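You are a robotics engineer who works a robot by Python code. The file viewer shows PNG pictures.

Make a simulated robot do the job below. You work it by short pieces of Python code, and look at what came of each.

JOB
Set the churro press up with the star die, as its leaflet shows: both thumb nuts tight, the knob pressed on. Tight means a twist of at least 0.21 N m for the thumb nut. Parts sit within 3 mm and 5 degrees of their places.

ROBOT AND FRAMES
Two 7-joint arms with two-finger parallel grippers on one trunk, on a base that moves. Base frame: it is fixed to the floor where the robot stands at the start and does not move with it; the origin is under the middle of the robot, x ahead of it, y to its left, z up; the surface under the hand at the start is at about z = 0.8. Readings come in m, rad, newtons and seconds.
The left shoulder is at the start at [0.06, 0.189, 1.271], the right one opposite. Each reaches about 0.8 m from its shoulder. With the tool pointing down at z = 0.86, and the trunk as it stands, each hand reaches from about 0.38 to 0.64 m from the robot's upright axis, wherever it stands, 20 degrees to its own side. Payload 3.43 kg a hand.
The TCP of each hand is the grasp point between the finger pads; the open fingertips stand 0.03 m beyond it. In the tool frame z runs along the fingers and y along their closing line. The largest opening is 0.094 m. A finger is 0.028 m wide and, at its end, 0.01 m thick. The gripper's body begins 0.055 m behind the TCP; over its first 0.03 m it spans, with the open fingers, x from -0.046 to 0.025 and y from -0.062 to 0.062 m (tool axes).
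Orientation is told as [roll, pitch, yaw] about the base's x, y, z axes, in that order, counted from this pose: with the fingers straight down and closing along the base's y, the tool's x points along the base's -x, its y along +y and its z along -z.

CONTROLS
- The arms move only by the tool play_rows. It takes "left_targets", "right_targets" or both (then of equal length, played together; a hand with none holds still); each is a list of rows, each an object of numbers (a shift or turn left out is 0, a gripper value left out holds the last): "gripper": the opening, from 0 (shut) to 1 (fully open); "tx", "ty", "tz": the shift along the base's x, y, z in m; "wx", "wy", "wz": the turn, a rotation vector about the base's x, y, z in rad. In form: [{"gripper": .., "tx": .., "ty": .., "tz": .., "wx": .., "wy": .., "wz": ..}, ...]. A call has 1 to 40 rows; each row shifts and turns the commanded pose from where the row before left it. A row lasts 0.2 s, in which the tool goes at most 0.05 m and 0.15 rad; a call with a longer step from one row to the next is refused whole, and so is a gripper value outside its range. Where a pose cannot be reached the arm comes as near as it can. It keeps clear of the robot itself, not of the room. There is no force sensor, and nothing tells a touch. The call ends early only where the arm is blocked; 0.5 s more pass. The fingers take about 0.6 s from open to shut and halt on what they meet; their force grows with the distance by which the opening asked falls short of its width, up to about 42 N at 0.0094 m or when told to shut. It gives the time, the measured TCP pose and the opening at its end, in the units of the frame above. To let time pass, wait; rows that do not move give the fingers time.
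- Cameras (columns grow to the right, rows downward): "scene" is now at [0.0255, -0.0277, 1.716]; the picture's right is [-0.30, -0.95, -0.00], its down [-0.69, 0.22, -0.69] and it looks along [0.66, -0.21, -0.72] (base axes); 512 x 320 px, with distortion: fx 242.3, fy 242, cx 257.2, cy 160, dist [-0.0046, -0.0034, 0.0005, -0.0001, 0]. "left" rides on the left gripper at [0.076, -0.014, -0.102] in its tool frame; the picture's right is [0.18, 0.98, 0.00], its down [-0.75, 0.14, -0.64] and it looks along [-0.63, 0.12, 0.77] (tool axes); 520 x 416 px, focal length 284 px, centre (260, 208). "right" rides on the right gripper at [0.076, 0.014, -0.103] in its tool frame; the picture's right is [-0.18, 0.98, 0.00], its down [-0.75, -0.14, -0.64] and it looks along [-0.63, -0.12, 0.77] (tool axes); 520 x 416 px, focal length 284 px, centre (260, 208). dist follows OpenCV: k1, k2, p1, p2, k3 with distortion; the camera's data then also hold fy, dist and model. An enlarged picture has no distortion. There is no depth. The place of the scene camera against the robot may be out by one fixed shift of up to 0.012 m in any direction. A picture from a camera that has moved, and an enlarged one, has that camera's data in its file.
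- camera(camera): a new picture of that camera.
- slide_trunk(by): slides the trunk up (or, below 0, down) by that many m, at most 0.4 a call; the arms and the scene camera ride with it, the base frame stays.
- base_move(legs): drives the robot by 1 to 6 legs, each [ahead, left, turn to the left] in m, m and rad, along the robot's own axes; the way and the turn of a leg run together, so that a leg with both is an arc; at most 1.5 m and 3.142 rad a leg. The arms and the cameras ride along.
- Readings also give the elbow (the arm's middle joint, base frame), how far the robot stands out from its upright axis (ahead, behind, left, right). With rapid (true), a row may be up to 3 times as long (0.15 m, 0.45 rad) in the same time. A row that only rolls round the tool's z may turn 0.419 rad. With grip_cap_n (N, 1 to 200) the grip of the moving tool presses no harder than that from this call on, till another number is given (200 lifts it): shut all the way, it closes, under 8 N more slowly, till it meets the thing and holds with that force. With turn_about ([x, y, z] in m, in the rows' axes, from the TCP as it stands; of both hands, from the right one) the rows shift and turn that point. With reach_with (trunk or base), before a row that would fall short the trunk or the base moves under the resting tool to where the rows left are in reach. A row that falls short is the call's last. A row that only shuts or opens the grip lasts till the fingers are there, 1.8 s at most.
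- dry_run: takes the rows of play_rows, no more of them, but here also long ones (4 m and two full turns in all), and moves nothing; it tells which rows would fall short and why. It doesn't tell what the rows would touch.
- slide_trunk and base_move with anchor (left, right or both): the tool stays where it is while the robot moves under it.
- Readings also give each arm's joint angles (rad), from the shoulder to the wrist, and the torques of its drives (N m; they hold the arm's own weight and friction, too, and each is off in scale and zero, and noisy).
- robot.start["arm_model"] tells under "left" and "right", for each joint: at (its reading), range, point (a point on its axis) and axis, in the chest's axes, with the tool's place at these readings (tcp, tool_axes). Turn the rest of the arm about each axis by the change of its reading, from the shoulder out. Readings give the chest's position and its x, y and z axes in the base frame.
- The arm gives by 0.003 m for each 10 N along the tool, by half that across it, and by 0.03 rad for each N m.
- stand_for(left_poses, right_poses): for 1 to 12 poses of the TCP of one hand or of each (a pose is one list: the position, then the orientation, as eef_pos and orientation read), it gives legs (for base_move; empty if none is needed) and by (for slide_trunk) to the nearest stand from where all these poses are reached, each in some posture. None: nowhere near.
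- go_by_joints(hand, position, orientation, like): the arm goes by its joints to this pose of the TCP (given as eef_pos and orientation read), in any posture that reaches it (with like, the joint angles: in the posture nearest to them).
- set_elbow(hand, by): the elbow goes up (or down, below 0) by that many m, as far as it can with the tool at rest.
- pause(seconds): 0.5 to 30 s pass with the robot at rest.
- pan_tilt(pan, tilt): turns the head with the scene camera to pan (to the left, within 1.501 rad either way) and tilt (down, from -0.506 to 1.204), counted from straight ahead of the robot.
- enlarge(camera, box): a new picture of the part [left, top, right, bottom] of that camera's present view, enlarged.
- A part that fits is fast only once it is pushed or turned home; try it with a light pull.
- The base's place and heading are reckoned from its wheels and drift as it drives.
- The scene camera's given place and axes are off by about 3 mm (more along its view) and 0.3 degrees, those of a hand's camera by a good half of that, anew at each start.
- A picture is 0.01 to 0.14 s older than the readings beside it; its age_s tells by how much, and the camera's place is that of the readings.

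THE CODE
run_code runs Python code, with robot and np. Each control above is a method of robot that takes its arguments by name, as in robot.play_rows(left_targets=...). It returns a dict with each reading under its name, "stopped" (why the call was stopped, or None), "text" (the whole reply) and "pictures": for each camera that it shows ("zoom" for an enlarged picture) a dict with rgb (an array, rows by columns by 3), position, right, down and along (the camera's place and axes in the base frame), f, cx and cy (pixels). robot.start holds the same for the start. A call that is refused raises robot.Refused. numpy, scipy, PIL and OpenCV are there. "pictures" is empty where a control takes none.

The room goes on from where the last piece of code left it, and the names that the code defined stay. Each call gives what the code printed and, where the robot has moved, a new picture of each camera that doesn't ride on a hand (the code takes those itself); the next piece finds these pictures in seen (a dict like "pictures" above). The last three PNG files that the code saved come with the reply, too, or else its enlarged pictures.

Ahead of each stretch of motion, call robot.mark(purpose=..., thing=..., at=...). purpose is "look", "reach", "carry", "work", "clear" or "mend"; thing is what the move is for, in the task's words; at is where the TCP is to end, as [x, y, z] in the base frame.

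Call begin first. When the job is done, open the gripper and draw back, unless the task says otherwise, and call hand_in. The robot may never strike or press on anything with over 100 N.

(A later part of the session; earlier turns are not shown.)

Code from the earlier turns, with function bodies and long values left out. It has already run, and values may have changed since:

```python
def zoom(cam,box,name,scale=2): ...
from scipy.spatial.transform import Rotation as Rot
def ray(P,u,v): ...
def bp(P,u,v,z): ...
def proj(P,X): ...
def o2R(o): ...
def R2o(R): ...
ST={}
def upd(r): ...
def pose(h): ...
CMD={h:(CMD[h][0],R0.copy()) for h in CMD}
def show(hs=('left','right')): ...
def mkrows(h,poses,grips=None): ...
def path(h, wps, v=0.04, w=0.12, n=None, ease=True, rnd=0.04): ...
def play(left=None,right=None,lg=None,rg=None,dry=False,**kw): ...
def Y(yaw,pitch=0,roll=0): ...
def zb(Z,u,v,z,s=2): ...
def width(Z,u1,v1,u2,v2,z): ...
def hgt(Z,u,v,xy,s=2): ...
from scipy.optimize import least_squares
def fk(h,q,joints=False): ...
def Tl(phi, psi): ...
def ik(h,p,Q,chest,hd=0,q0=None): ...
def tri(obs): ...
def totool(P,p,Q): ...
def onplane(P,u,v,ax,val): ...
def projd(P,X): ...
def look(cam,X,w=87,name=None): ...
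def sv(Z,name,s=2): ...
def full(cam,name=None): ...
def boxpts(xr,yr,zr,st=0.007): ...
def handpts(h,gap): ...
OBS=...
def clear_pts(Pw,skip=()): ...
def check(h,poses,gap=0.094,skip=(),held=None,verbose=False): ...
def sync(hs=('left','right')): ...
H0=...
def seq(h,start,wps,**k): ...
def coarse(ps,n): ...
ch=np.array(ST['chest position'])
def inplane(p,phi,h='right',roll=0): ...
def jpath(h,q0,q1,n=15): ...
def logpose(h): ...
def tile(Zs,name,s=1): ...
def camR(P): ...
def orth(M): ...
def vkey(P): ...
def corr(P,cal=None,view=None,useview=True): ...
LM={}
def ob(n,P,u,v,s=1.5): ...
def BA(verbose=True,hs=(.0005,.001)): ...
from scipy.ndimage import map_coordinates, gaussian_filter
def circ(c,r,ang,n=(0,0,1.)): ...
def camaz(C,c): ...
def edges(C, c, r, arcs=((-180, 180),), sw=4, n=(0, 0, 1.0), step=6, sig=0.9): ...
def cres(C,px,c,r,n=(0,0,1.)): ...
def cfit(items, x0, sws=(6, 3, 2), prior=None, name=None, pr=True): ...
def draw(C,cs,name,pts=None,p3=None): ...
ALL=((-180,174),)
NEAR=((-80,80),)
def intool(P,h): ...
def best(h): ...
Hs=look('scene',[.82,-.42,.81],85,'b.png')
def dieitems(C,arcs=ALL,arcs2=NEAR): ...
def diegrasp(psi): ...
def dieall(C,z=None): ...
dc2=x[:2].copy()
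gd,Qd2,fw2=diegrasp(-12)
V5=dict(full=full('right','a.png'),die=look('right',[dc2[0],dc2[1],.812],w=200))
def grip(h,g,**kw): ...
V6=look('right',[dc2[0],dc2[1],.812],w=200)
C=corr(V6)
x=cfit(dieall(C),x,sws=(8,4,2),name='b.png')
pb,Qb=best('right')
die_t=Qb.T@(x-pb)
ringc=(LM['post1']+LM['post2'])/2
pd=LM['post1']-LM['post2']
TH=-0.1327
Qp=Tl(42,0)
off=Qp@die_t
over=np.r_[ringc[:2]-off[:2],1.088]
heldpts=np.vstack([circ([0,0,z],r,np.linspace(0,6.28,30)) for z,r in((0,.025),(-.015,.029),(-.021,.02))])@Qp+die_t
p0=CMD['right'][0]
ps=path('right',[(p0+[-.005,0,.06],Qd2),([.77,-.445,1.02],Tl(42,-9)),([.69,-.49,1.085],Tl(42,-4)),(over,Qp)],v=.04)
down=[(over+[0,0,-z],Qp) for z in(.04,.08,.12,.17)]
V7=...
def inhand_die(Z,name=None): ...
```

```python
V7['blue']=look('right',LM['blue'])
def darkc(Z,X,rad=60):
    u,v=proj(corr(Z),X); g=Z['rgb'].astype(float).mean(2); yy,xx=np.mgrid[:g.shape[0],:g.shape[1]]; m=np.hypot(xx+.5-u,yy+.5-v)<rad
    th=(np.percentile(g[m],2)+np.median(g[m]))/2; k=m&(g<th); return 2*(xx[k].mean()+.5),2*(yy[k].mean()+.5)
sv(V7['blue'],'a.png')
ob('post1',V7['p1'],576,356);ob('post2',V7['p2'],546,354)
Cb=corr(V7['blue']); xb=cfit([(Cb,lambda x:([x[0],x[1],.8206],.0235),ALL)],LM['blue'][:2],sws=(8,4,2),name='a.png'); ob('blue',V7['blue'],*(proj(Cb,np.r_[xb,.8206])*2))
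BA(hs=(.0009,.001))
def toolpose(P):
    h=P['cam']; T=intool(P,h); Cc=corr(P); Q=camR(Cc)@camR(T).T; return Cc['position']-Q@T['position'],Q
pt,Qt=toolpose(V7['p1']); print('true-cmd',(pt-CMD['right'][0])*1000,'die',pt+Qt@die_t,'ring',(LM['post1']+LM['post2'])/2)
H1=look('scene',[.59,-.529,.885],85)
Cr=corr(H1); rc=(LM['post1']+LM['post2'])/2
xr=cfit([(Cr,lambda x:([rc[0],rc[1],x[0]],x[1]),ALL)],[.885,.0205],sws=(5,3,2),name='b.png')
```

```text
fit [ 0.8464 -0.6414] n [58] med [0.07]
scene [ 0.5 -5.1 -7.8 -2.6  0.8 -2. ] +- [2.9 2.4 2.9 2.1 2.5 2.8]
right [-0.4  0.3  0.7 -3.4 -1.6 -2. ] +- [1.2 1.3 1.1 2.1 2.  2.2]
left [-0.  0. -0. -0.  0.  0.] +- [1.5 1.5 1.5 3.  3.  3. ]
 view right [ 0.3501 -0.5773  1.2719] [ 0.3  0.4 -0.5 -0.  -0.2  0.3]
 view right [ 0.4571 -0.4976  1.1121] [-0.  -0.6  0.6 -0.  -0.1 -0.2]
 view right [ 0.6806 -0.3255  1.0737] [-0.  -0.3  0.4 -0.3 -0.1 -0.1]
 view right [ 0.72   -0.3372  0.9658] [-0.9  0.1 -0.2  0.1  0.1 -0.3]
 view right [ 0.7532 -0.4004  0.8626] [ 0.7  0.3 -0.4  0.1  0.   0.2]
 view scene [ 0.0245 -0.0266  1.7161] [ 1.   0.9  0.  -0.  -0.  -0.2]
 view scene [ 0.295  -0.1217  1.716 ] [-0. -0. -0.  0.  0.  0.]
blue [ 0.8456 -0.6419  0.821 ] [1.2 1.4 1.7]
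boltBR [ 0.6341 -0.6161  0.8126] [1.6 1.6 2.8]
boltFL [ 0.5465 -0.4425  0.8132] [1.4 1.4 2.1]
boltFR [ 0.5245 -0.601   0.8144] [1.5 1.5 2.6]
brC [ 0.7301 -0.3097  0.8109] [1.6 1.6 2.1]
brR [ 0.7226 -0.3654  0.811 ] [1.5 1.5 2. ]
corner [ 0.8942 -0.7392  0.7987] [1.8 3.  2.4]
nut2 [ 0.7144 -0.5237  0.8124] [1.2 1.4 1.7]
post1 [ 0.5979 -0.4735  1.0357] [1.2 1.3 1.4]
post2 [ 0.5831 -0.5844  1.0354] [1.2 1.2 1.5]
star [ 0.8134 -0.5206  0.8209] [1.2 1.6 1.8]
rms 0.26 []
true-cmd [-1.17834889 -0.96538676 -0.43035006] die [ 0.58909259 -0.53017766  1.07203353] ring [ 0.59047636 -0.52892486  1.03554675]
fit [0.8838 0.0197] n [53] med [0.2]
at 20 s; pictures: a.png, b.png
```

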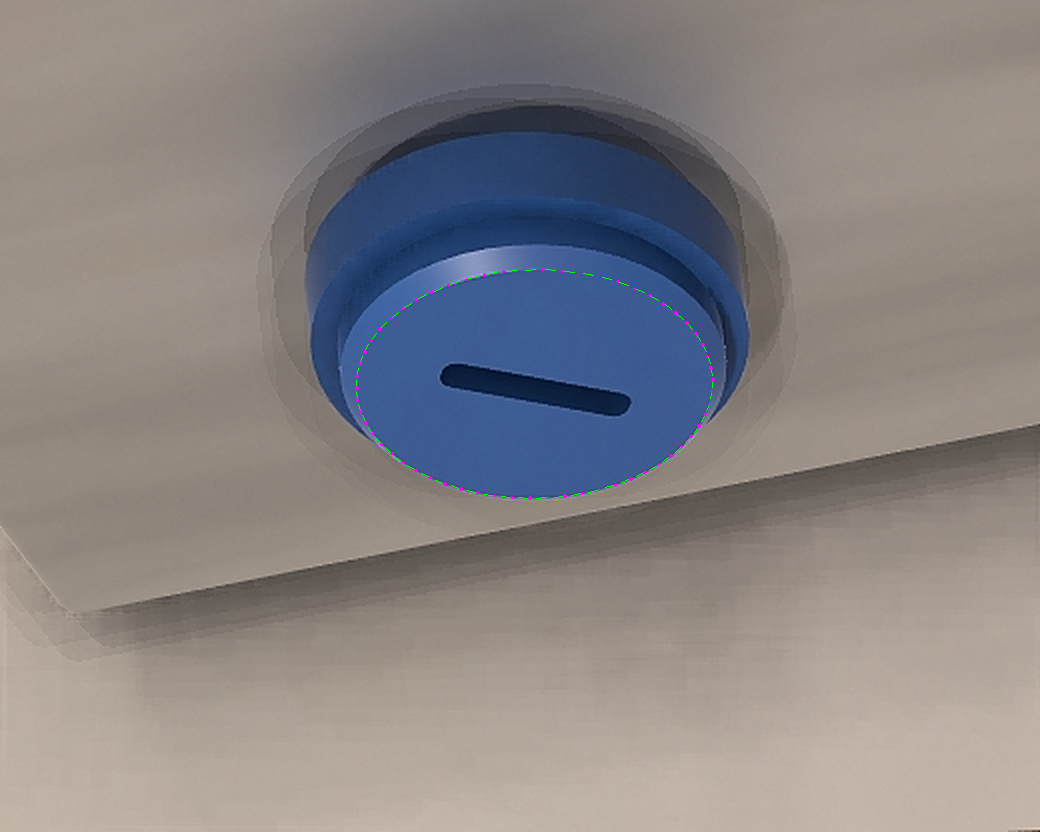

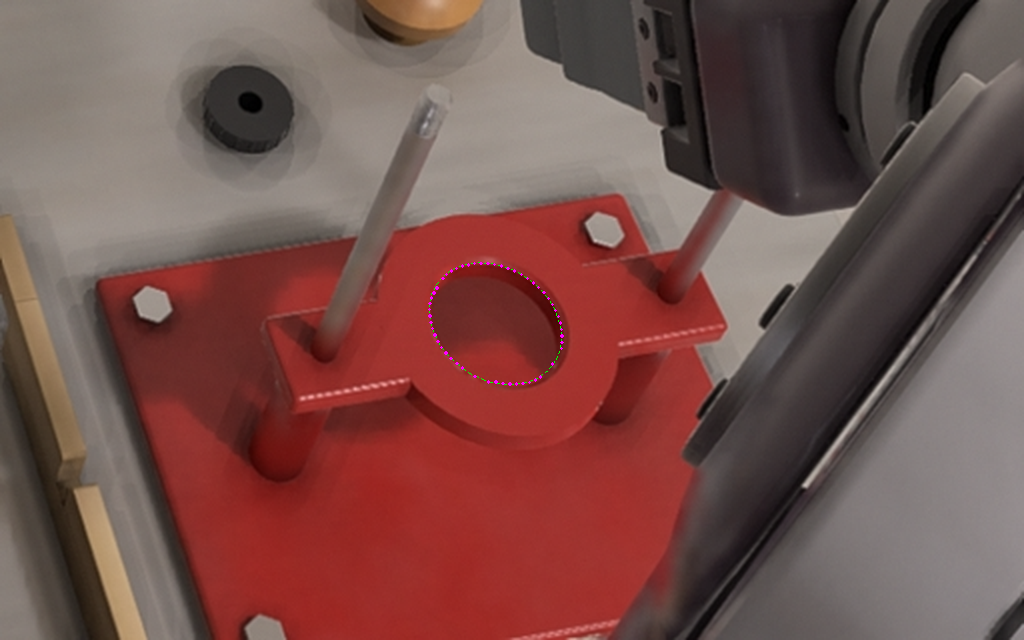

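```python
p0=CMD['right'][0]; tgt=p0+[.0012,.0012,0]; tgt[2]=.934
play(right=path('right',[(tgt,Qp)],v=.035)); show(['right']); logpose('right')
V8=dict(full=full('right','a.png'),ring=look('right',[rc[0],rc[1],.895],w=250,name='b.png'),die=look('right',tgt+off,w=200))
xh=inhand_die(V8['die'])
H2=look('scene',[.59,-.529,.9],85,'c.png')
```

```text
right [ 0.581  -0.5278  0.934 ] [-0.001 -0.732 -0.133] gap 0.0573 q [1.093, 0.773, 0.742, 1.82, -0.81, -0.857, -0.215] tq [-0.28, -13.36, -7.24, -0.82, -0.27, -1.24, 0.01]
t 22.5 base [0.2711, -0.0945, 0.0] trunk [-0.843, 0.147] stopped None
cam in tool [ 0.0782  0.0148 -0.1021] [-0.632  -0.1192  0.7659] [-0.1833  0.983   0.0017] | read-cmd [-0.7 -1.4  0. ] [-0.6  1.1 -1. ] | fk-read [-0.6  0.8  0.5]
fit [ 0.0096 -0.0019 -0.0157 -0.0024  0.0032] n [60, 25, 24, 24] med [0.08, 0.11, 0.1, 0.19]
at 23 s; pictures: scene, a.png, b.png, c.png
```

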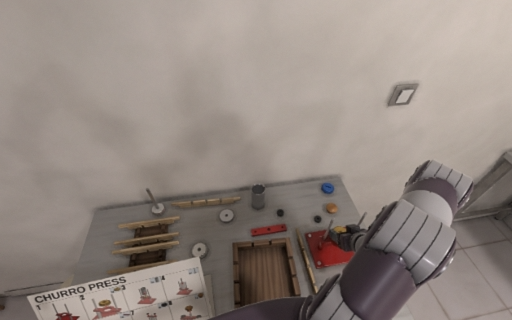

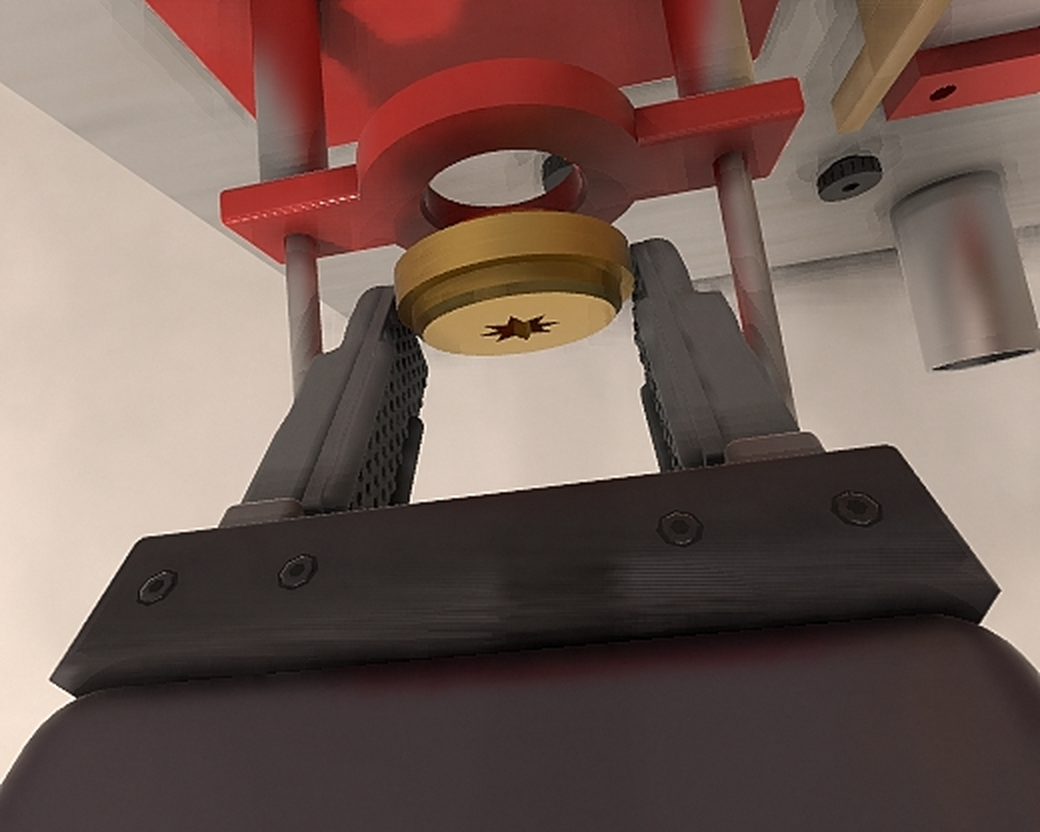

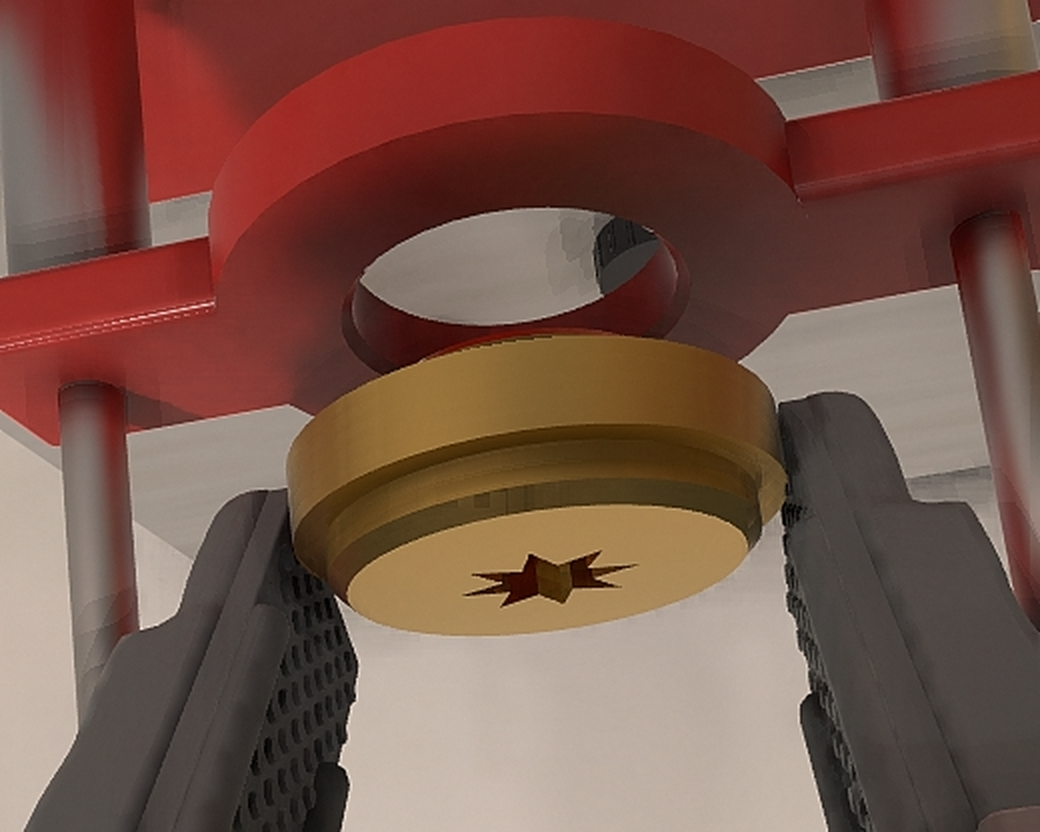

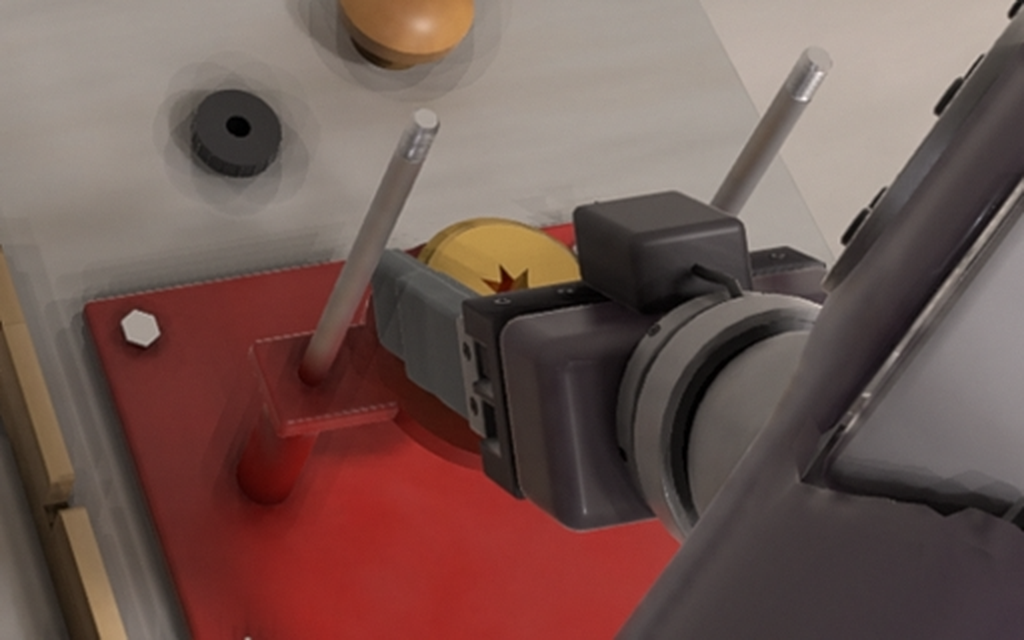

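```python
def vedges(C,xy,r,z0,z1,sw=5,n=14,ax=(0,0)):
    if '_g' not in C: C['_g']=gaussian_filter(C['rgb'].astype(float),(.9,.9,0))
    im=C['_g']; out=[]; s=np.arange(-sw,sw+.01,.25)
    for side in(1,-1):
        a,b=sil(C,xy,r,z0,z1,side,ax); t=(b-a)/np.linalg.norm(b-a); ni=np.array([t[1],-t[0]])
        for f in np.linspace(0,1,n):
            pi=a+f*(b-a)
            if not(3<pi[0]<im.shape[1]-3 and 3<pi[1]<im.shape[0]-3): continue
            prof=0
            for k in(-2,-1,0,1,2):
                q=pi+k*t+s[:,None]*ni; prof=prof+np.stack([map_coordinates(im[...,j],[q[:,1]-.5,q[:,0]-.5],order=1,mode='nearest') for j in range(3)],1)/5
            g=np.linalg.norm(prof[4:]-prof[:-4],axis=1); i=int(np.argmax(g))
            if i==0 or i==len(g)-1 or g[i]<1.5: continue
            lo,hi=max(i-3,0),min(i+4,len(g)); w=np.maximum(g[lo:hi]-.6*g[i],0); out.append(np.r_[pi+(w@s[2:-2][lo:hi]/w.sum())*ni,side])
    return np.array(out).reshape(-1,3)
def sil(C,xy,r,z0,z1,side,ax=(0,0)):
    d=np.array(C['position'])[:2]-np.array(xy[:2]); a=np.arctan2(d[1],d[0])+side*np.arccos(r/np.linalg.norm(d)); q=np.array(xy[:2])+r*np.array([np.cos(a),np.sin(a)])
    return proj(C,np.r_[q,z0]),proj(C,np.r_[q+np.array(ax)*(z1-z0),z1])
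def vres(C,E,xy,r,z0,z1,ax=(0,0)):
    out=np.zeros(len(E))
    for side in(1,-1):
        a,b=sil(C,xy,r,z0,z1,side,ax); t=(b-a)/np.linalg.norm(b-a); m=E[:,2]==side; out[m]=(E[m,:2]-a)@np.array([t[1],-t[0]])
    return out
def gfit(circles,cyls,x0,sws=(6,3,2),prior=None,names=None,pr=True):
    # circles: (C,fn->(c,r[,n]),arcs); cyls: (C,fn->(xy,r,z0,z1[,ax]))
    x=np.array(x0,float)
    for sw in sws:
        E=[]; 
        for C,fn,arcs in circles:
            g=fn(x); E.append(edges(C,np.array(g[0]),g[1],arcs,sw,*g[2:]))
        F=[]
        for C,fn in cyls:
            g=fn(x); F.append(vedges(C,*g[:4],sw=sw,ax=g[4] if len(g)>4 else (0,0)))
        def parts(x): return [cres(C,e,*fn(x)) if len(e) else np.zeros(0) for (C,fn,_),e in zip(circles,E)]+[vres(C,e,*fn(x)) for (C,fn),e in zip(cyls,F)]
        def res(x): return np.concatenate(parts(x)+([np.atleast_1d(prior(x))] if prior else []))
        x=least_squares(res,x,x_scale=1e-3,loss='cauchy',f_scale=.5).x
    if pr: print('fit',x.round(4),[(len(p),round(float(np.median(np.abs(p))),2) if len(p) else None) for p in parts(x)])
    if names:
        for C,nm in names:
            pts=[e for (c,_,_),e in zip(circles,E) if c is C]+[e[:,:2] for (c,_),e in zip(cyls,F) if c is C]
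            draw(C,[fn(x) for c,fn,_ in circles if c is C],nm,np.vstack(pts))
    return x
V8['wide']=look('right',[rc[0],rc[1],.895],w=290)
C=corr(V8['wide']); hp=(LM['post1']-LM['post2'])[:2]/2
xr=gfit([(C,lambda x:(x[:3],x[3]),((-60,60),)),(C,lambda x:(x[:3],x[4]),((-120,120),)),(C,lambda x:([x[0],x[1],x[5]],x[3]),((-60,60),))],
  [(C,lambda x:(x[:2]+hp,.004,.888,.905)),(C,lambda x:(x[:2]-hp,.004,.888,.905))],[rc[0],rc[1],.885,.036,.021,.875],sws=(10,6,3,2),names=[(C,'a.png')])
xd=cfit(dieall(C),tgt+off,sws=(8,4,2))
print('ring-die',(xr[:3]-xd)*1000)
Ch=corr(H2); xd2=cfit([(Ch,lambda x:([x[0],x[1],xr[2]*0+.8853+xd[2]-xr[2]],.0235),((100,260),))],rc[:2],sws=(4,2),name='b.png'); print('head ring-die',(rc[:2]-xd2)*1000, proj(Ch,LM['post1'])*2,proj(Ch,LM['post2'])*2)
```

```text
fit [ 0.5905 -0.5289  0.8826  0.0358  0.0214  0.8726] [(20, 0.06), (37, 0.11), (21, 0.17), (28, 0.25), (28, 0.23)]
fit [ 0.5927 -0.5283  0.9183] n [5, 18, 16, 1] med [0.67, 0.28, 0.56, 0.3]
ring-die [ -2.28887434  -0.67627678 -35.69534402]
fit [ 0.5911 -0.5281] n [20] med [0.33]
head ring-die [-0.62543106 -0.83422957] [423.99507679 121.16306605] [815.50283073  59.13764549]
at 23 s; pictures: a.png, b.png
```

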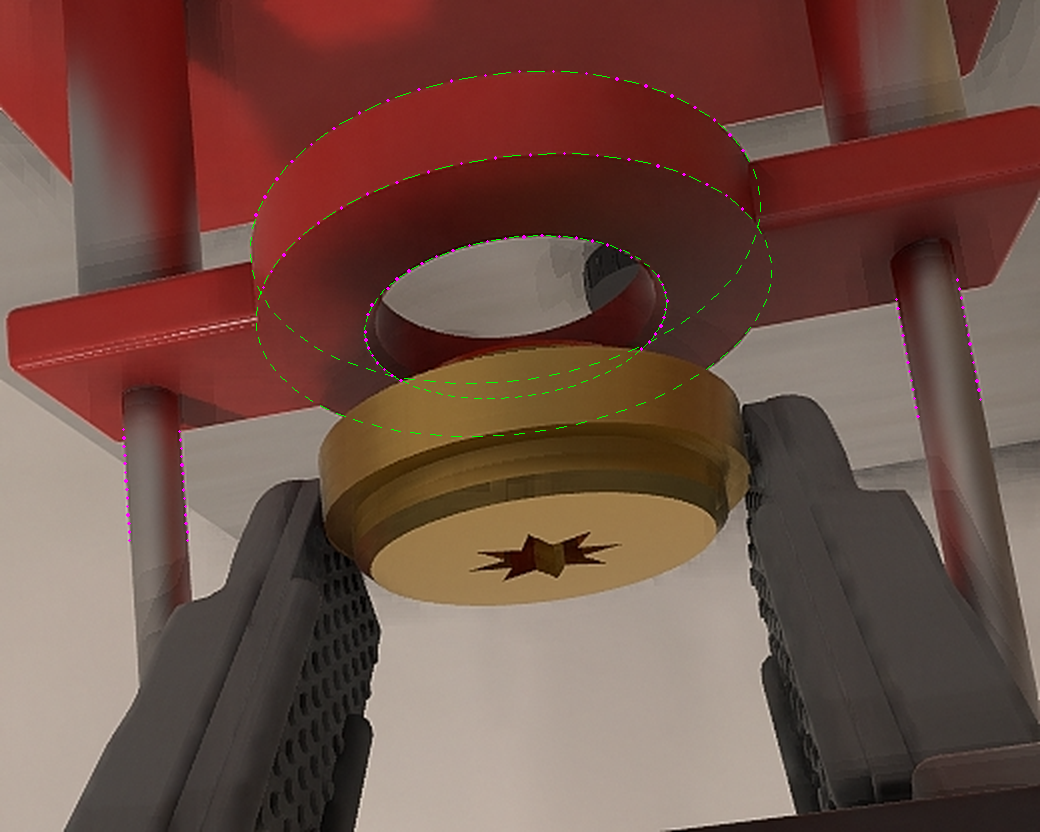

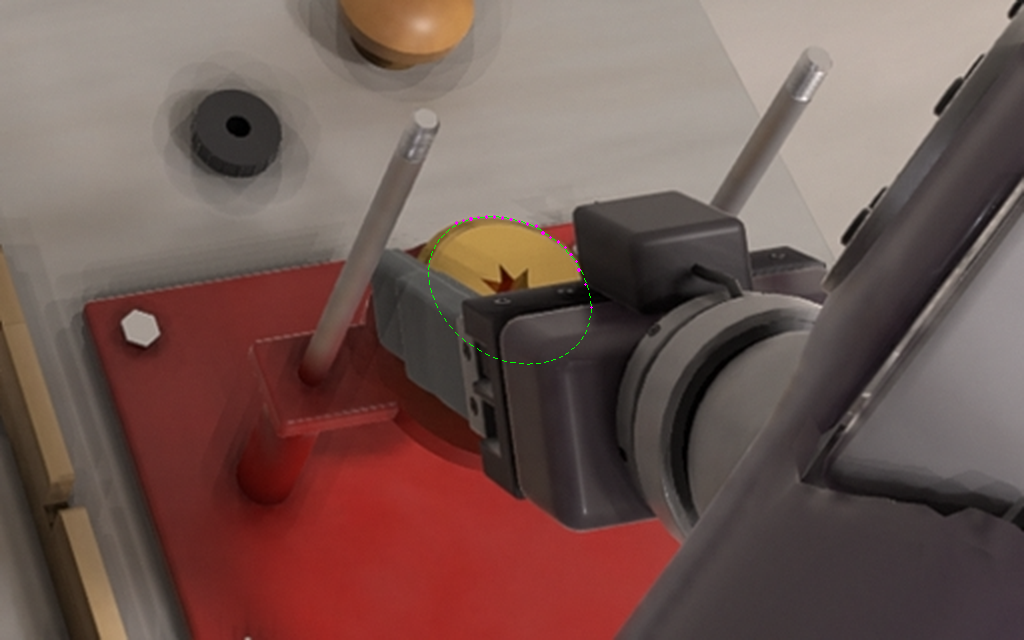

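```python
pt,Qt=toolpose(V8['wide']); xd=cfit(dieall(C),pt+Qt@die_t,sws=(4,2)); print(pt+Qt@die_t,'ring-die',(xr[:3]-xd)*1000, 'true-cmd',(pt+(np.r_[rc[:2],.8845]-xr[:3])-CMD['right'][0])*1000)
xd2=cfit([(Ch,lambda x:([x[0],x[1],.8848+xd[2]-xr[2]],.0235),((100,260),))],rc[:2],sws=(4,2)); print('head ring-die',(rc[:2]-xd2)*1000)
```

```text
fit [ 0.5894 -0.5288  0.9169] n [58, 23, 32, 24] med [0.25, 0.2, 0.22, 0.22]
[ 0.58963818 -0.52855742  0.91704462] ring-die [  1.01510936  -0.13518655 -34.21596339] true-cmd [-1.80263115 -0.51085247  0.43769977]
fit [ 0.5919 -0.5291] n [20] med [0.36]
head ring-die [-1.43854905  0.18705141]
at 23 s; pictures: none, as the robot has not moved
```

```python
tgt=CMD['right'][0]+[.0007,0,-.0172]
play(right=path('right',[(tgt,Qp)],n=4)); show(['right']); logpose('right')
V9=dict(wide=look('right',[rc[0],rc[1],.895],w=290),die=look('right',tgt+off,w=200))
xh=inhand_die(V9['die'])
C=corr(V9['wide'])
xr=gfit([(C,lambda x:(x[:3],.0358),((-60,60),)),(C,lambda x:([x[0],x[1],x[2]-.01],.0358),((-60,60),))],
  [(C,lambda x:(x[:2]+hp,.004,.888,.897)),(C,lambda x:(x[:2]-hp,.004,.888,.897))],[rc[0],rc[1],.8835],sws=(12,6,3,2),names=[(C,'a.png')])
pt,Qt=toolpose(V9['wide']); xd=cfit(dieall(C),pt+Qt@die_t,sws=(4,2)); print('ring-die',(xr[:3]-xd)*1000)
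```

```text
right [ 0.5822 -0.5268  0.916 ] [-0.001 -0.732 -0.131] gap 0.0573 q [1.089, 0.831, 0.75, 1.768, -0.798, -0.867, -0.227] tq [0.3, -12.79, -6.91, -1.03, -0.35, -1.27, 0.01]
t 23.8 base [0.2711, -0.0945, 0.0] trunk [-0.843, 0.147] stopped None
cam in tool [ 0.0764  0.0136 -0.1028] [-0.6314 -0.1208  0.766 ] [-0.1838  0.983   0.0034] | read-cmd [-0.2 -0.4 -0.8] [-0.6  1.1  1. ] | fk-read [-0.6 -0.2  1.6]
fit [ 0.0096 -0.0019 -0.0157 -0.0022  0.0035] n [60, 24, 24, 24] med [0.08, 0.15, 0.1, 0.14]
fit [ 0.5909 -0.5297  0.8832] [(20, 0.11), (21, 0.14), (28, 0.24), (28, 0.26)]
fit [ 0.5913 -0.5293  0.9005] n [59, 25, 32, 24] med [0.23, 0.16, 0.38, 0.15]
ring-die [ -0.40810705  -0.40961841 -17.24388158]
at 24 s; pictures: scene, a.png
```

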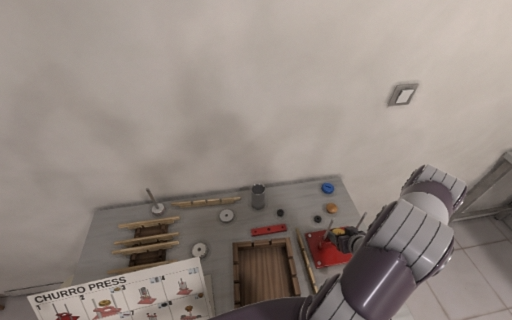

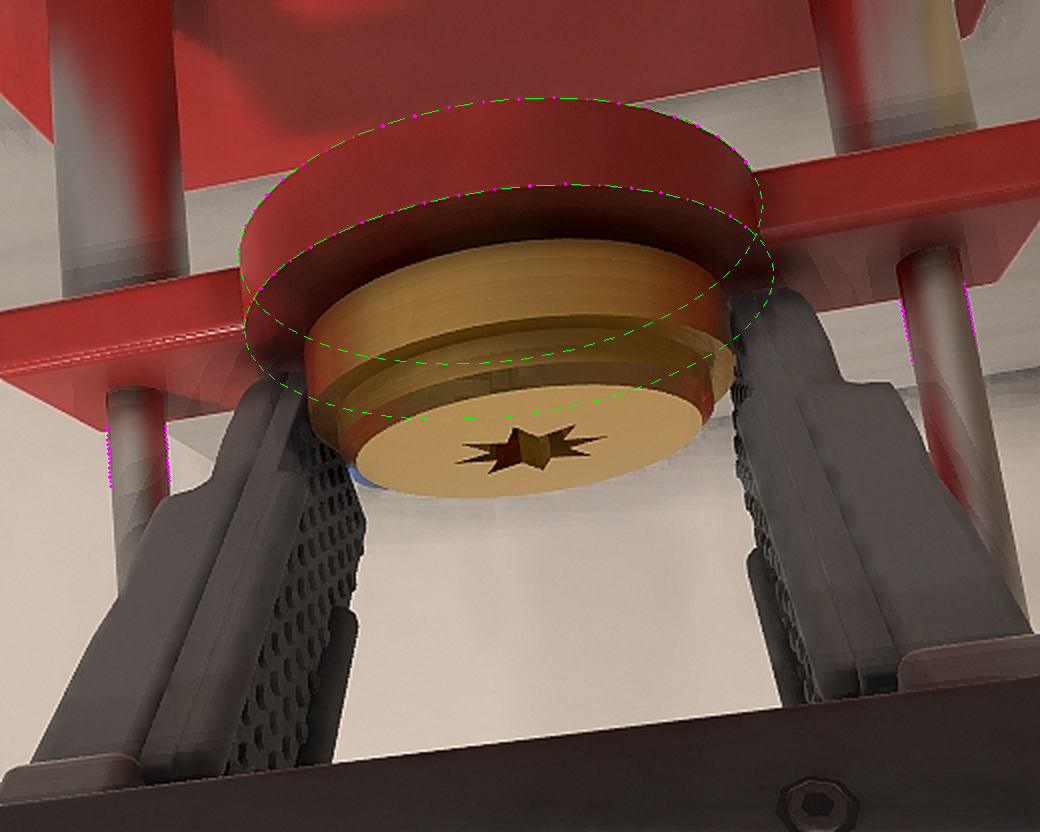

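```python
robot.mark(purpose='clear',thing='star die',at=[0.55,-0.52,1.08])
tgt=CMD['right'][0]+[0,-.0002,-.0008]
play(right=[(tgt,Qp)]*3,rg=[None,.68,.68]); show(['right'])
V10=dict(wide=look('right',[rc[0],rc[1],.895],w=290))
C=corr(V10['wide'])
xr=gfit([(C,lambda x:(x[:3],.0358),((-60,60),)),(C,lambda x:([x[0],x[1],x[2]-.01],.0358),((-60,60),))],
  [(C,lambda x:(x[:2]+hp,.004,.888,.895)),(C,lambda x:(x[:2]-hp,.004,.888,.895))],[rc[0],rc[1],.8835],sws=(12,6,3,2))
xd=cfit(dieall(C),xr+[0,0,.015],sws=(6,4,2),name='a.png'); print('ring-die',(xr[:3]-xd)*1000)
Cb=corr(H0['barrel']); Cb2=corr(Hs)
xb=gfit([(Cb2,lambda x:(x[:3],.029),((110,250),)),(Cb2,lambda x:([x[0],x[1],.80],.029),((-60,60),))],[(Cb2,lambda x:(x[:2],.029,.81,.9))],[.867,-.306,.911],sws=(8,4,2),names=[(Cb2,'b.png')])
```

```text
right [ 0.582  -0.5273  0.916 ] [ 0.    -0.732 -0.133] gap 0.0639 q [1.089, 0.834, 0.749, 1.765, -0.801, -0.864, -0.222] tq [-0.39, -11.22, -6.1, -0.39, -0.28, -0.62, -0.02]
t 24.6 base [0.2711, -0.0945, 0.0] trunk [-0.843, 0.147] stopped None
fit [ 0.5909 -0.5297  0.8833] [(20, 0.11), (21, 0.1), (28, 0.24), (28, 0.26)]
fit [ 0.5916 -0.53    0.8982] n [59, 26, 34, 24] med [0.1, 0.12, 0.11, 0.05]
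ring-die [ -0.63977065   0.31153643 -14.90083719]
fit [ 0.8664 -0.3066  0.9068] [(15, 0.59), (19, 0.19), (26, 0.32)]
at 25 s; pictures: scene, a.png, b.png
```

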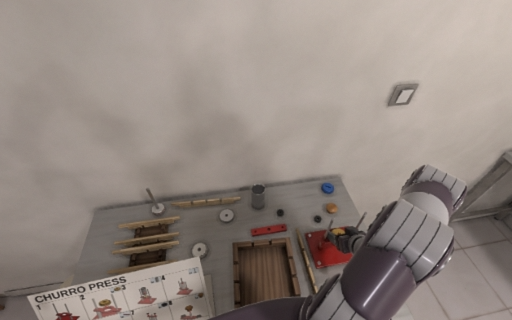

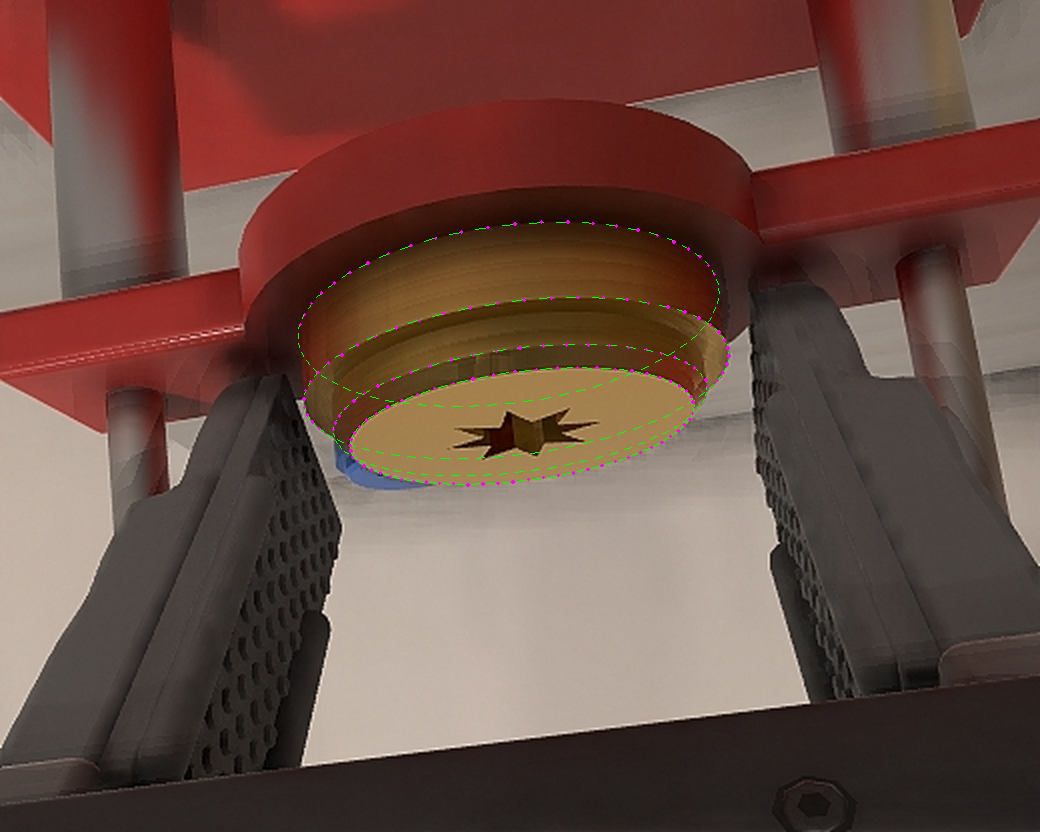

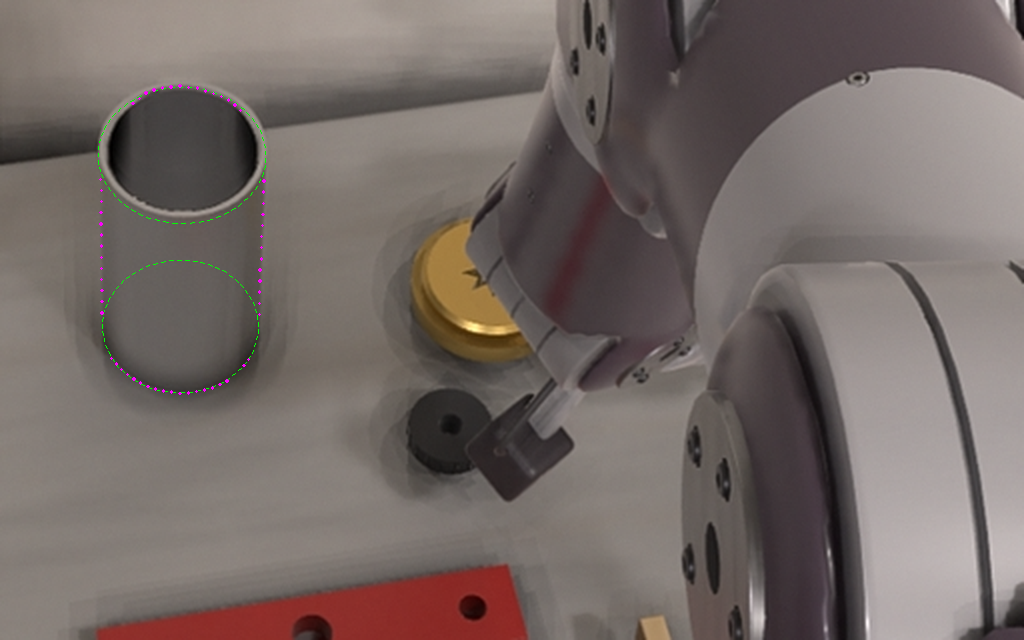

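```python
fT=np.array([np.cos(TH),np.sin(TH),0]); lT=np.array([-np.sin(TH),np.cos(TH),0]); UP=np.array([0,0,1.])
def handpts(h,gap):
    g=gap/2; out={}
    out['finger']=np.vstack([boxpts((-.014,.014),(s*g,s*(g+t)),zr,.005) for s in(1,-1) for t,zr in((.011,(.008,.03)),(.017,(-.04,.008)))])
    out['carr']=np.vstack([boxpts((-.022,.022),(s*g,s*(g+.024)),(-.056,-.036)) for s in(1,-1)])
    out['body']=np.vstack([boxpts((-.027,.027),(-.064,.064),(-.11,-.055)),boxpts((-.048,0),(-.03,.03),(-.1,-.055))])
    out['wrist']=np.array([[.052*np.cos(a),.052*np.sin(a),z] for a in np.linspace(0,6.28,32) for z in np.arange(-.26,-.099,.01)])
    s=1 if h=='right' else -1
    out['cam']=np.vstack([np.array([.083,.014*s,-.111])+boxpts((-.021,.021),(-.02,.02),(-.021,.021)),boxpts((.04,.08),(s*.003,s*.022),(-.14,-.11))])
    return out
p0=CMD['right'][0]
ps=path('right',[(p0-.022*fT+.04*UP,Qp),(p0-.03*fT+.11*UP,Tl(36,0)),(p0-.02*fT+.185*UP,Tl(28,0))],v=.04)
check('right',ps,gap=.064,skip=('yoke',)); play(right=ps,dry=True)
bar0=np.array([.867,-.3066,.91]); Qb8=Tl(8,0)
A=bar0+[-.012,0,.085]
qs,_,_=ik('right',ps[-1][0],ps[-1][1],ch,0,np.array(ST['right_joint angles'])); print(qs.round(2))
qA,e,_=ik('right',A,Qb8,ch,0,np.array([.04,.9,.45,1.0,0,.65,.1])); print(qA.round(2),e)
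jp=jpath('right',qs,qA); print(np.array([p for p,_ in jp]).round(3)); check('right',jp,gap=.085)
```

```text
{'finger': (0.002, 'post1', 0), 'carr': (0.018, 'post2', 0), 'body': (0.025, 'post1', 0), 'wrist': (0.052, 'post1', 0), 'cam': (0.118, 'post1', 0), 'fore': (0.113, 'post1', 0)} q end [ 1.02  0.35  0.22  2.33 -1.37 -0.38  0.53]
every row is in reach
[ 1.03  0.34  0.22  2.33 -1.38 -0.38  0.54]
[ 0.04  0.9   0.47  1.02 -0.02  0.63  0.11] 2.2187403853139722e-09
[[ 0.562 -0.524  1.101]
 [ 0.585 -0.543  1.095]
 [ 0.609 -0.556  1.089]
 [ 0.635 -0.565  1.083]
 [ 0.661 -0.568  1.076]
 [ 0.687 -0.565  1.07 ]
 [ 0.713 -0.557  1.063]
 [ 0.738 -0.543  1.056]
 [ 0.762 -0.524  1.048]
 [ 0.784 -0.5    1.039]
 [ 0.804 -0.47   1.03 ]
 [ 0.822 -0.436  1.021]
 [ 0.836 -0.397  1.012]
 [ 0.847 -0.354  1.003]
 [ 0.854 -0.307  0.995]]
{'finger': (0.026, 'post1', 1), 'carr': (0.062, 'post1', 3), 'body': (0.058, 'wall', 14), 'wrist': (0.061, 'wall', 14), 'cam': (0.06, 'post1', 7), 'fore': (0.091, 'wall', 14)} q end [ 0.04  1.13 -0.05  1.37 -0.02  0.55  0.11]
at 25 s; pictures: scene
```

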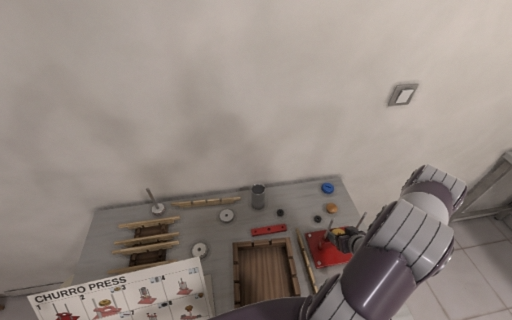

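```python
ps=path('right',[(p0-.022*fT+.04*UP,Qp),(p0-.03*fT+.11*UP,Tl(36,0)),(p0-.02*fT+.195*UP,Tl(28,0))],v=.04)
rg=[None]*len(ps); rg[-2]=.8; rg[-1]=.88
play(right=ps,rg=rg); show(['right'])
A=bar0+[-.012,0,.09]
qs=np.array(ST['right_joint angles']); qA,e,_=ik('right',A,Qb8,ch,0,np.array([.04,.9,.45,1.0,0,.65,.1]))
jp=jpath('right',qs,qA); check('right',jp,gap=.085)
def gbj(h,p,Q,q):
    r=upd(robot.go_by_joints(hand=h,position=[float(v) for v in p],orientation=[float(v) for v in R2o(Q)],like=[float(v) for v in q])); CMD[h]=(np.array(p,float),Q); show([h]); return r
robot.mark(purpose='reach',thing='barrel',at=[.867,-.3066,.915])
gbj('right',A,Qb8,qA); logpose('right')
B1=dict(full=full('right','a.png'),top=look('right',bar0-[0,0,.03],w=170,name='b.png'))
H3=look('scene',[.59,-.529,.9],85,'c.png')
```

```text
right [ 0.5642 -0.5245  1.1113] [-0.002 -0.489 -0.131] gap 0.0827 q [1.025, 0.335, 0.171, 2.358, -1.454, -0.377, 0.613] tq [-0.29, -9.76, -7.0, -2.92, -0.03, -0.39, 0.03]
t 26.8 base [0.2711, -0.0945, 0.0] trunk [-0.843, 0.147] stopped None
{'finger': (0.036, 'post1', 1), 'carr': (0.073, 'post1', 3), 'body': (0.058, 'wall', 14), 'wrist': (0.061, 'wall', 14), 'cam': (0.069, 'post1', 7), 'fore': (0.091, 'wall', 14)} q end [ 0.04  1.12 -0.07  1.39 -0.02  0.56  0.11]
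right [ 0.8543 -0.3049  0.9994] [-0.008 -0.134 -0.138] gap 0.0827 q [0.037, 0.892, 0.407, 1.082, -0.033, 0.627, 0.127] tq [0.25, -19.06, -11.69, -6.14, -0.1, -0.15, -0.03]
t 29.0 base [0.2711, -0.0945, 0.0] trunk [-0.843, 0.147] stopped None
cam in tool [ 0.0767  0.0125 -0.1017] [-0.6321 -0.1163  0.7661] [-0.1827  0.9832 -0.0015] | read-cmd [-0.7  1.7 -0.6] [-7.1  6.6 -6.4] | fk-read [-1.  -1.4  0.4]
at 29 s; pictures: scene, a.png, b.png, c.png
```

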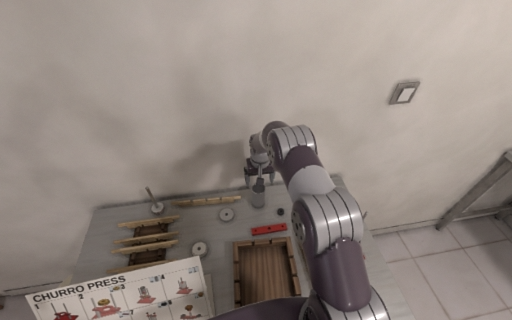

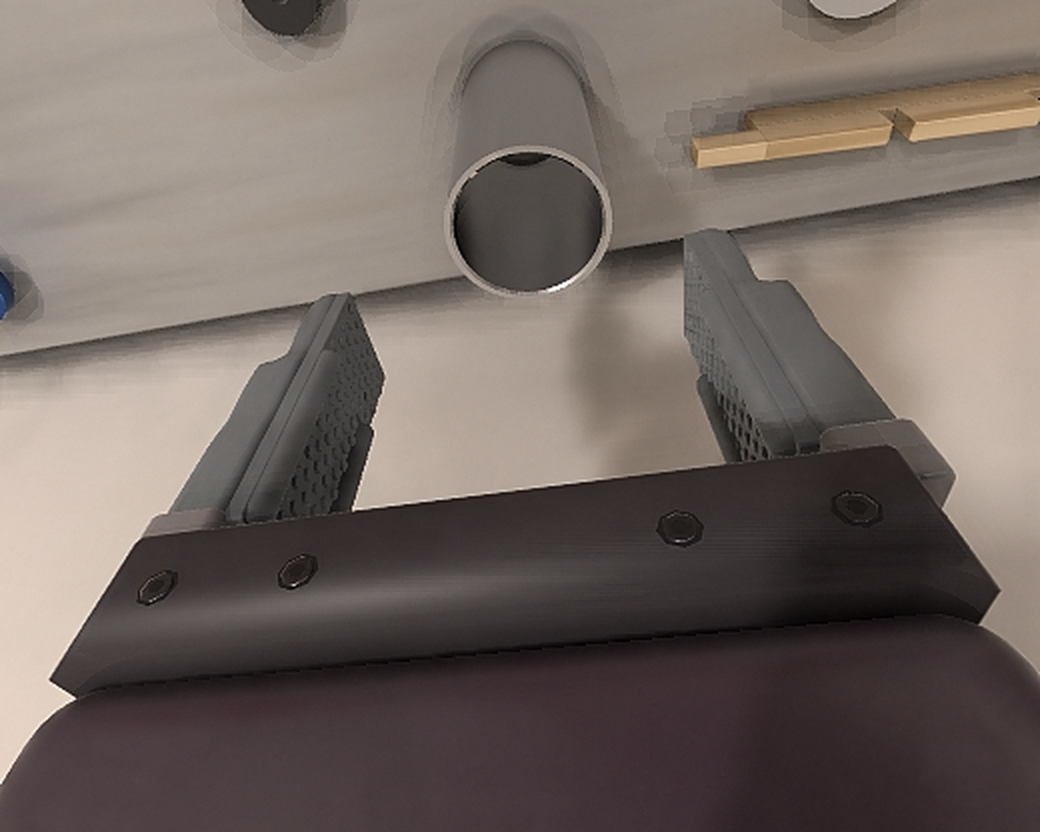

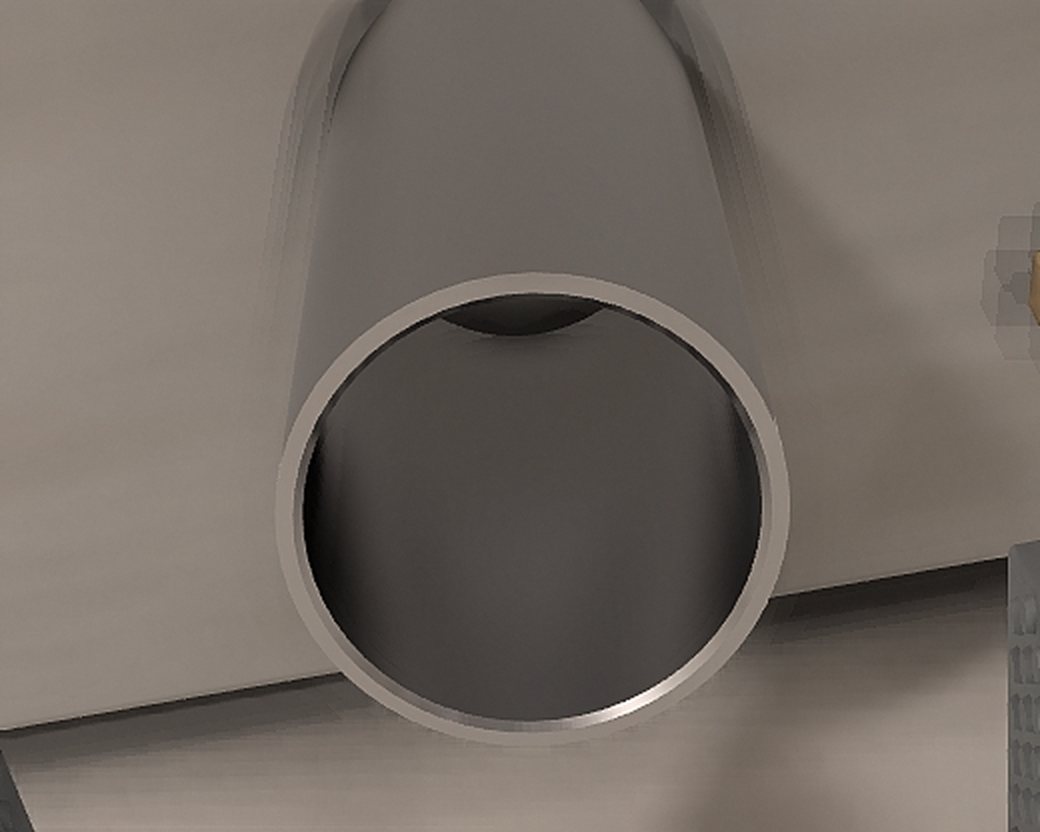

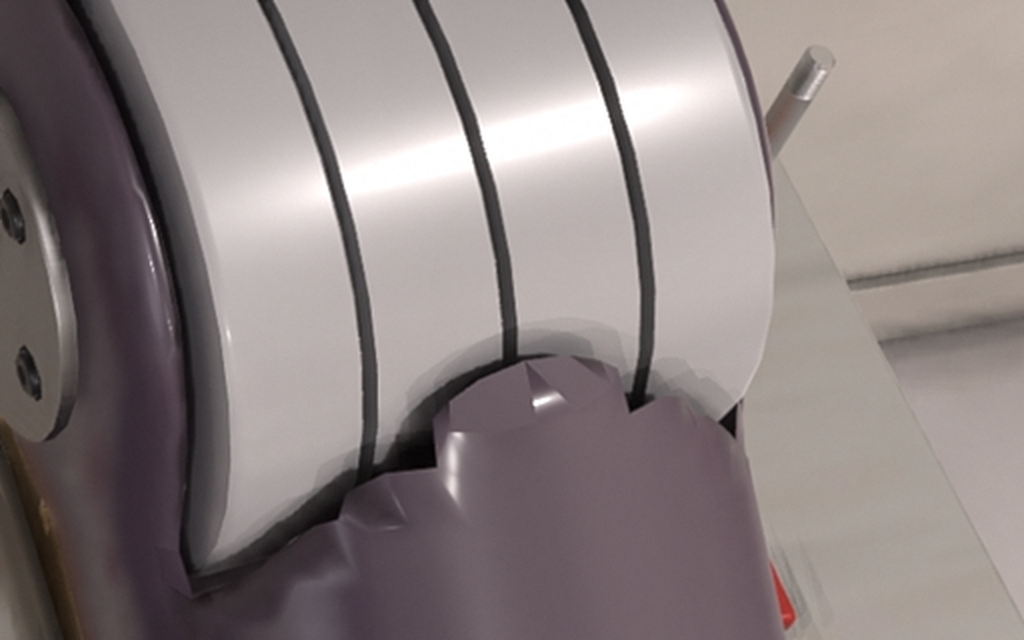

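```python
C=corr(B1['top']); g=zb(C,533,510,.91); print(g,width(C,277,510,791,505,.91),width(C,293,510,774,505,.91),width(C,304,510,762,505,.909))
xb=cfit([(C,lambda x:(x[:3],.029),ALL)],g,sws=(4,3,2),name='a.png')
B1['low']=look('right',[.867,-.3066,.84],w=170); C2=corr(B1['low'])
xl=cfit([(C2,lambda x:([xb[0],xb[1],x[0]],.029),((-50,50),))],[.80],sws=(5,3,2),name='b.png')
```

```text
[ 0.86445616 -0.30617851  0.91      ] 0.05744606727661049 0.053757139314166265 0.05147110754408198
fit [ 0.8659 -0.3064  0.9069] n [22] med [0.27]
fit [0.7983] n [3] med [0.35]
at 29 s; pictures: a.png, b.png
```

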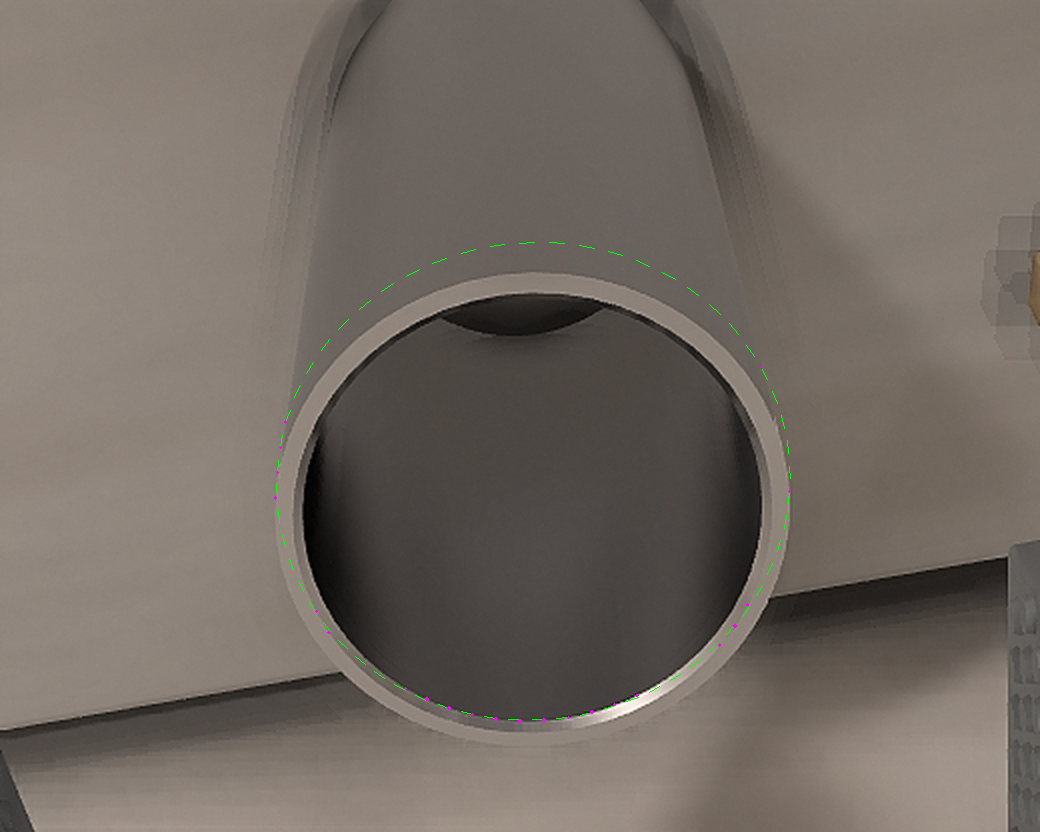

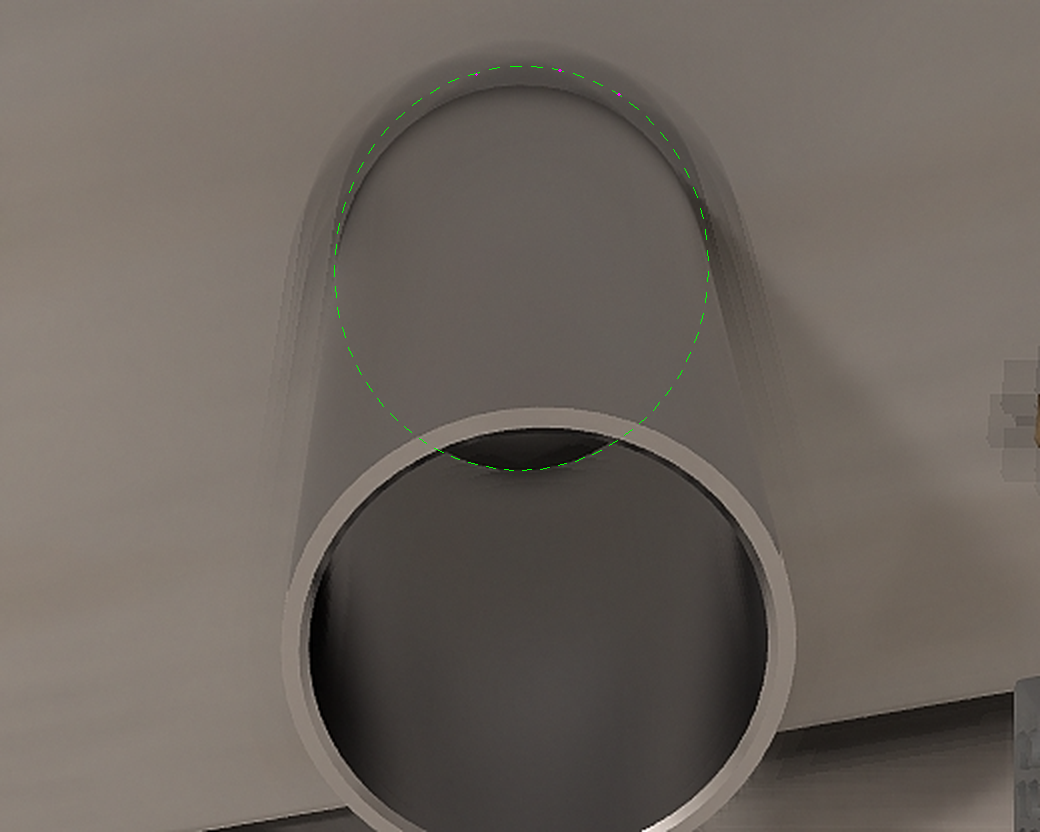

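```python
def pfit(C,pts,fn,x0):
    px=np.array(pts,float)/2; x=np.array(x0,float)
    for _ in range(2): x=least_squares(lambda x:cres(C,px,*fn(x)),x,x_scale=1e-3).x
    return x
fn=lambda x:(x[:3],.029)
x0=pfit(C,[(277,512),(791,505),(533,272),(530,745)],fn,g); print(x0)
xb=cfit([(C,fn,ALL)],x0,sws=(2,1.5),name='a.png')
xl=pfit(C2,[(520,85),(400,132),(640,128)],lambda x:([xb[0],xb[1],x[0]],.029),[.8]); xl=cfit([(C2,lambda x:([xb[0],xb[1],x[0]],.029),((-50,50),))],xl,sws=(3,2))
print(xb[2]-xl[0])
```

```text
[ 0.86755985 -0.30703256  0.9095651 ]
fit [ 0.8674 -0.3072  0.9099] n [59] med [0.07]
fit [0.8] n [17] med [0.1]
0.10986320240198577
at 29 s; pictures: a.png
```

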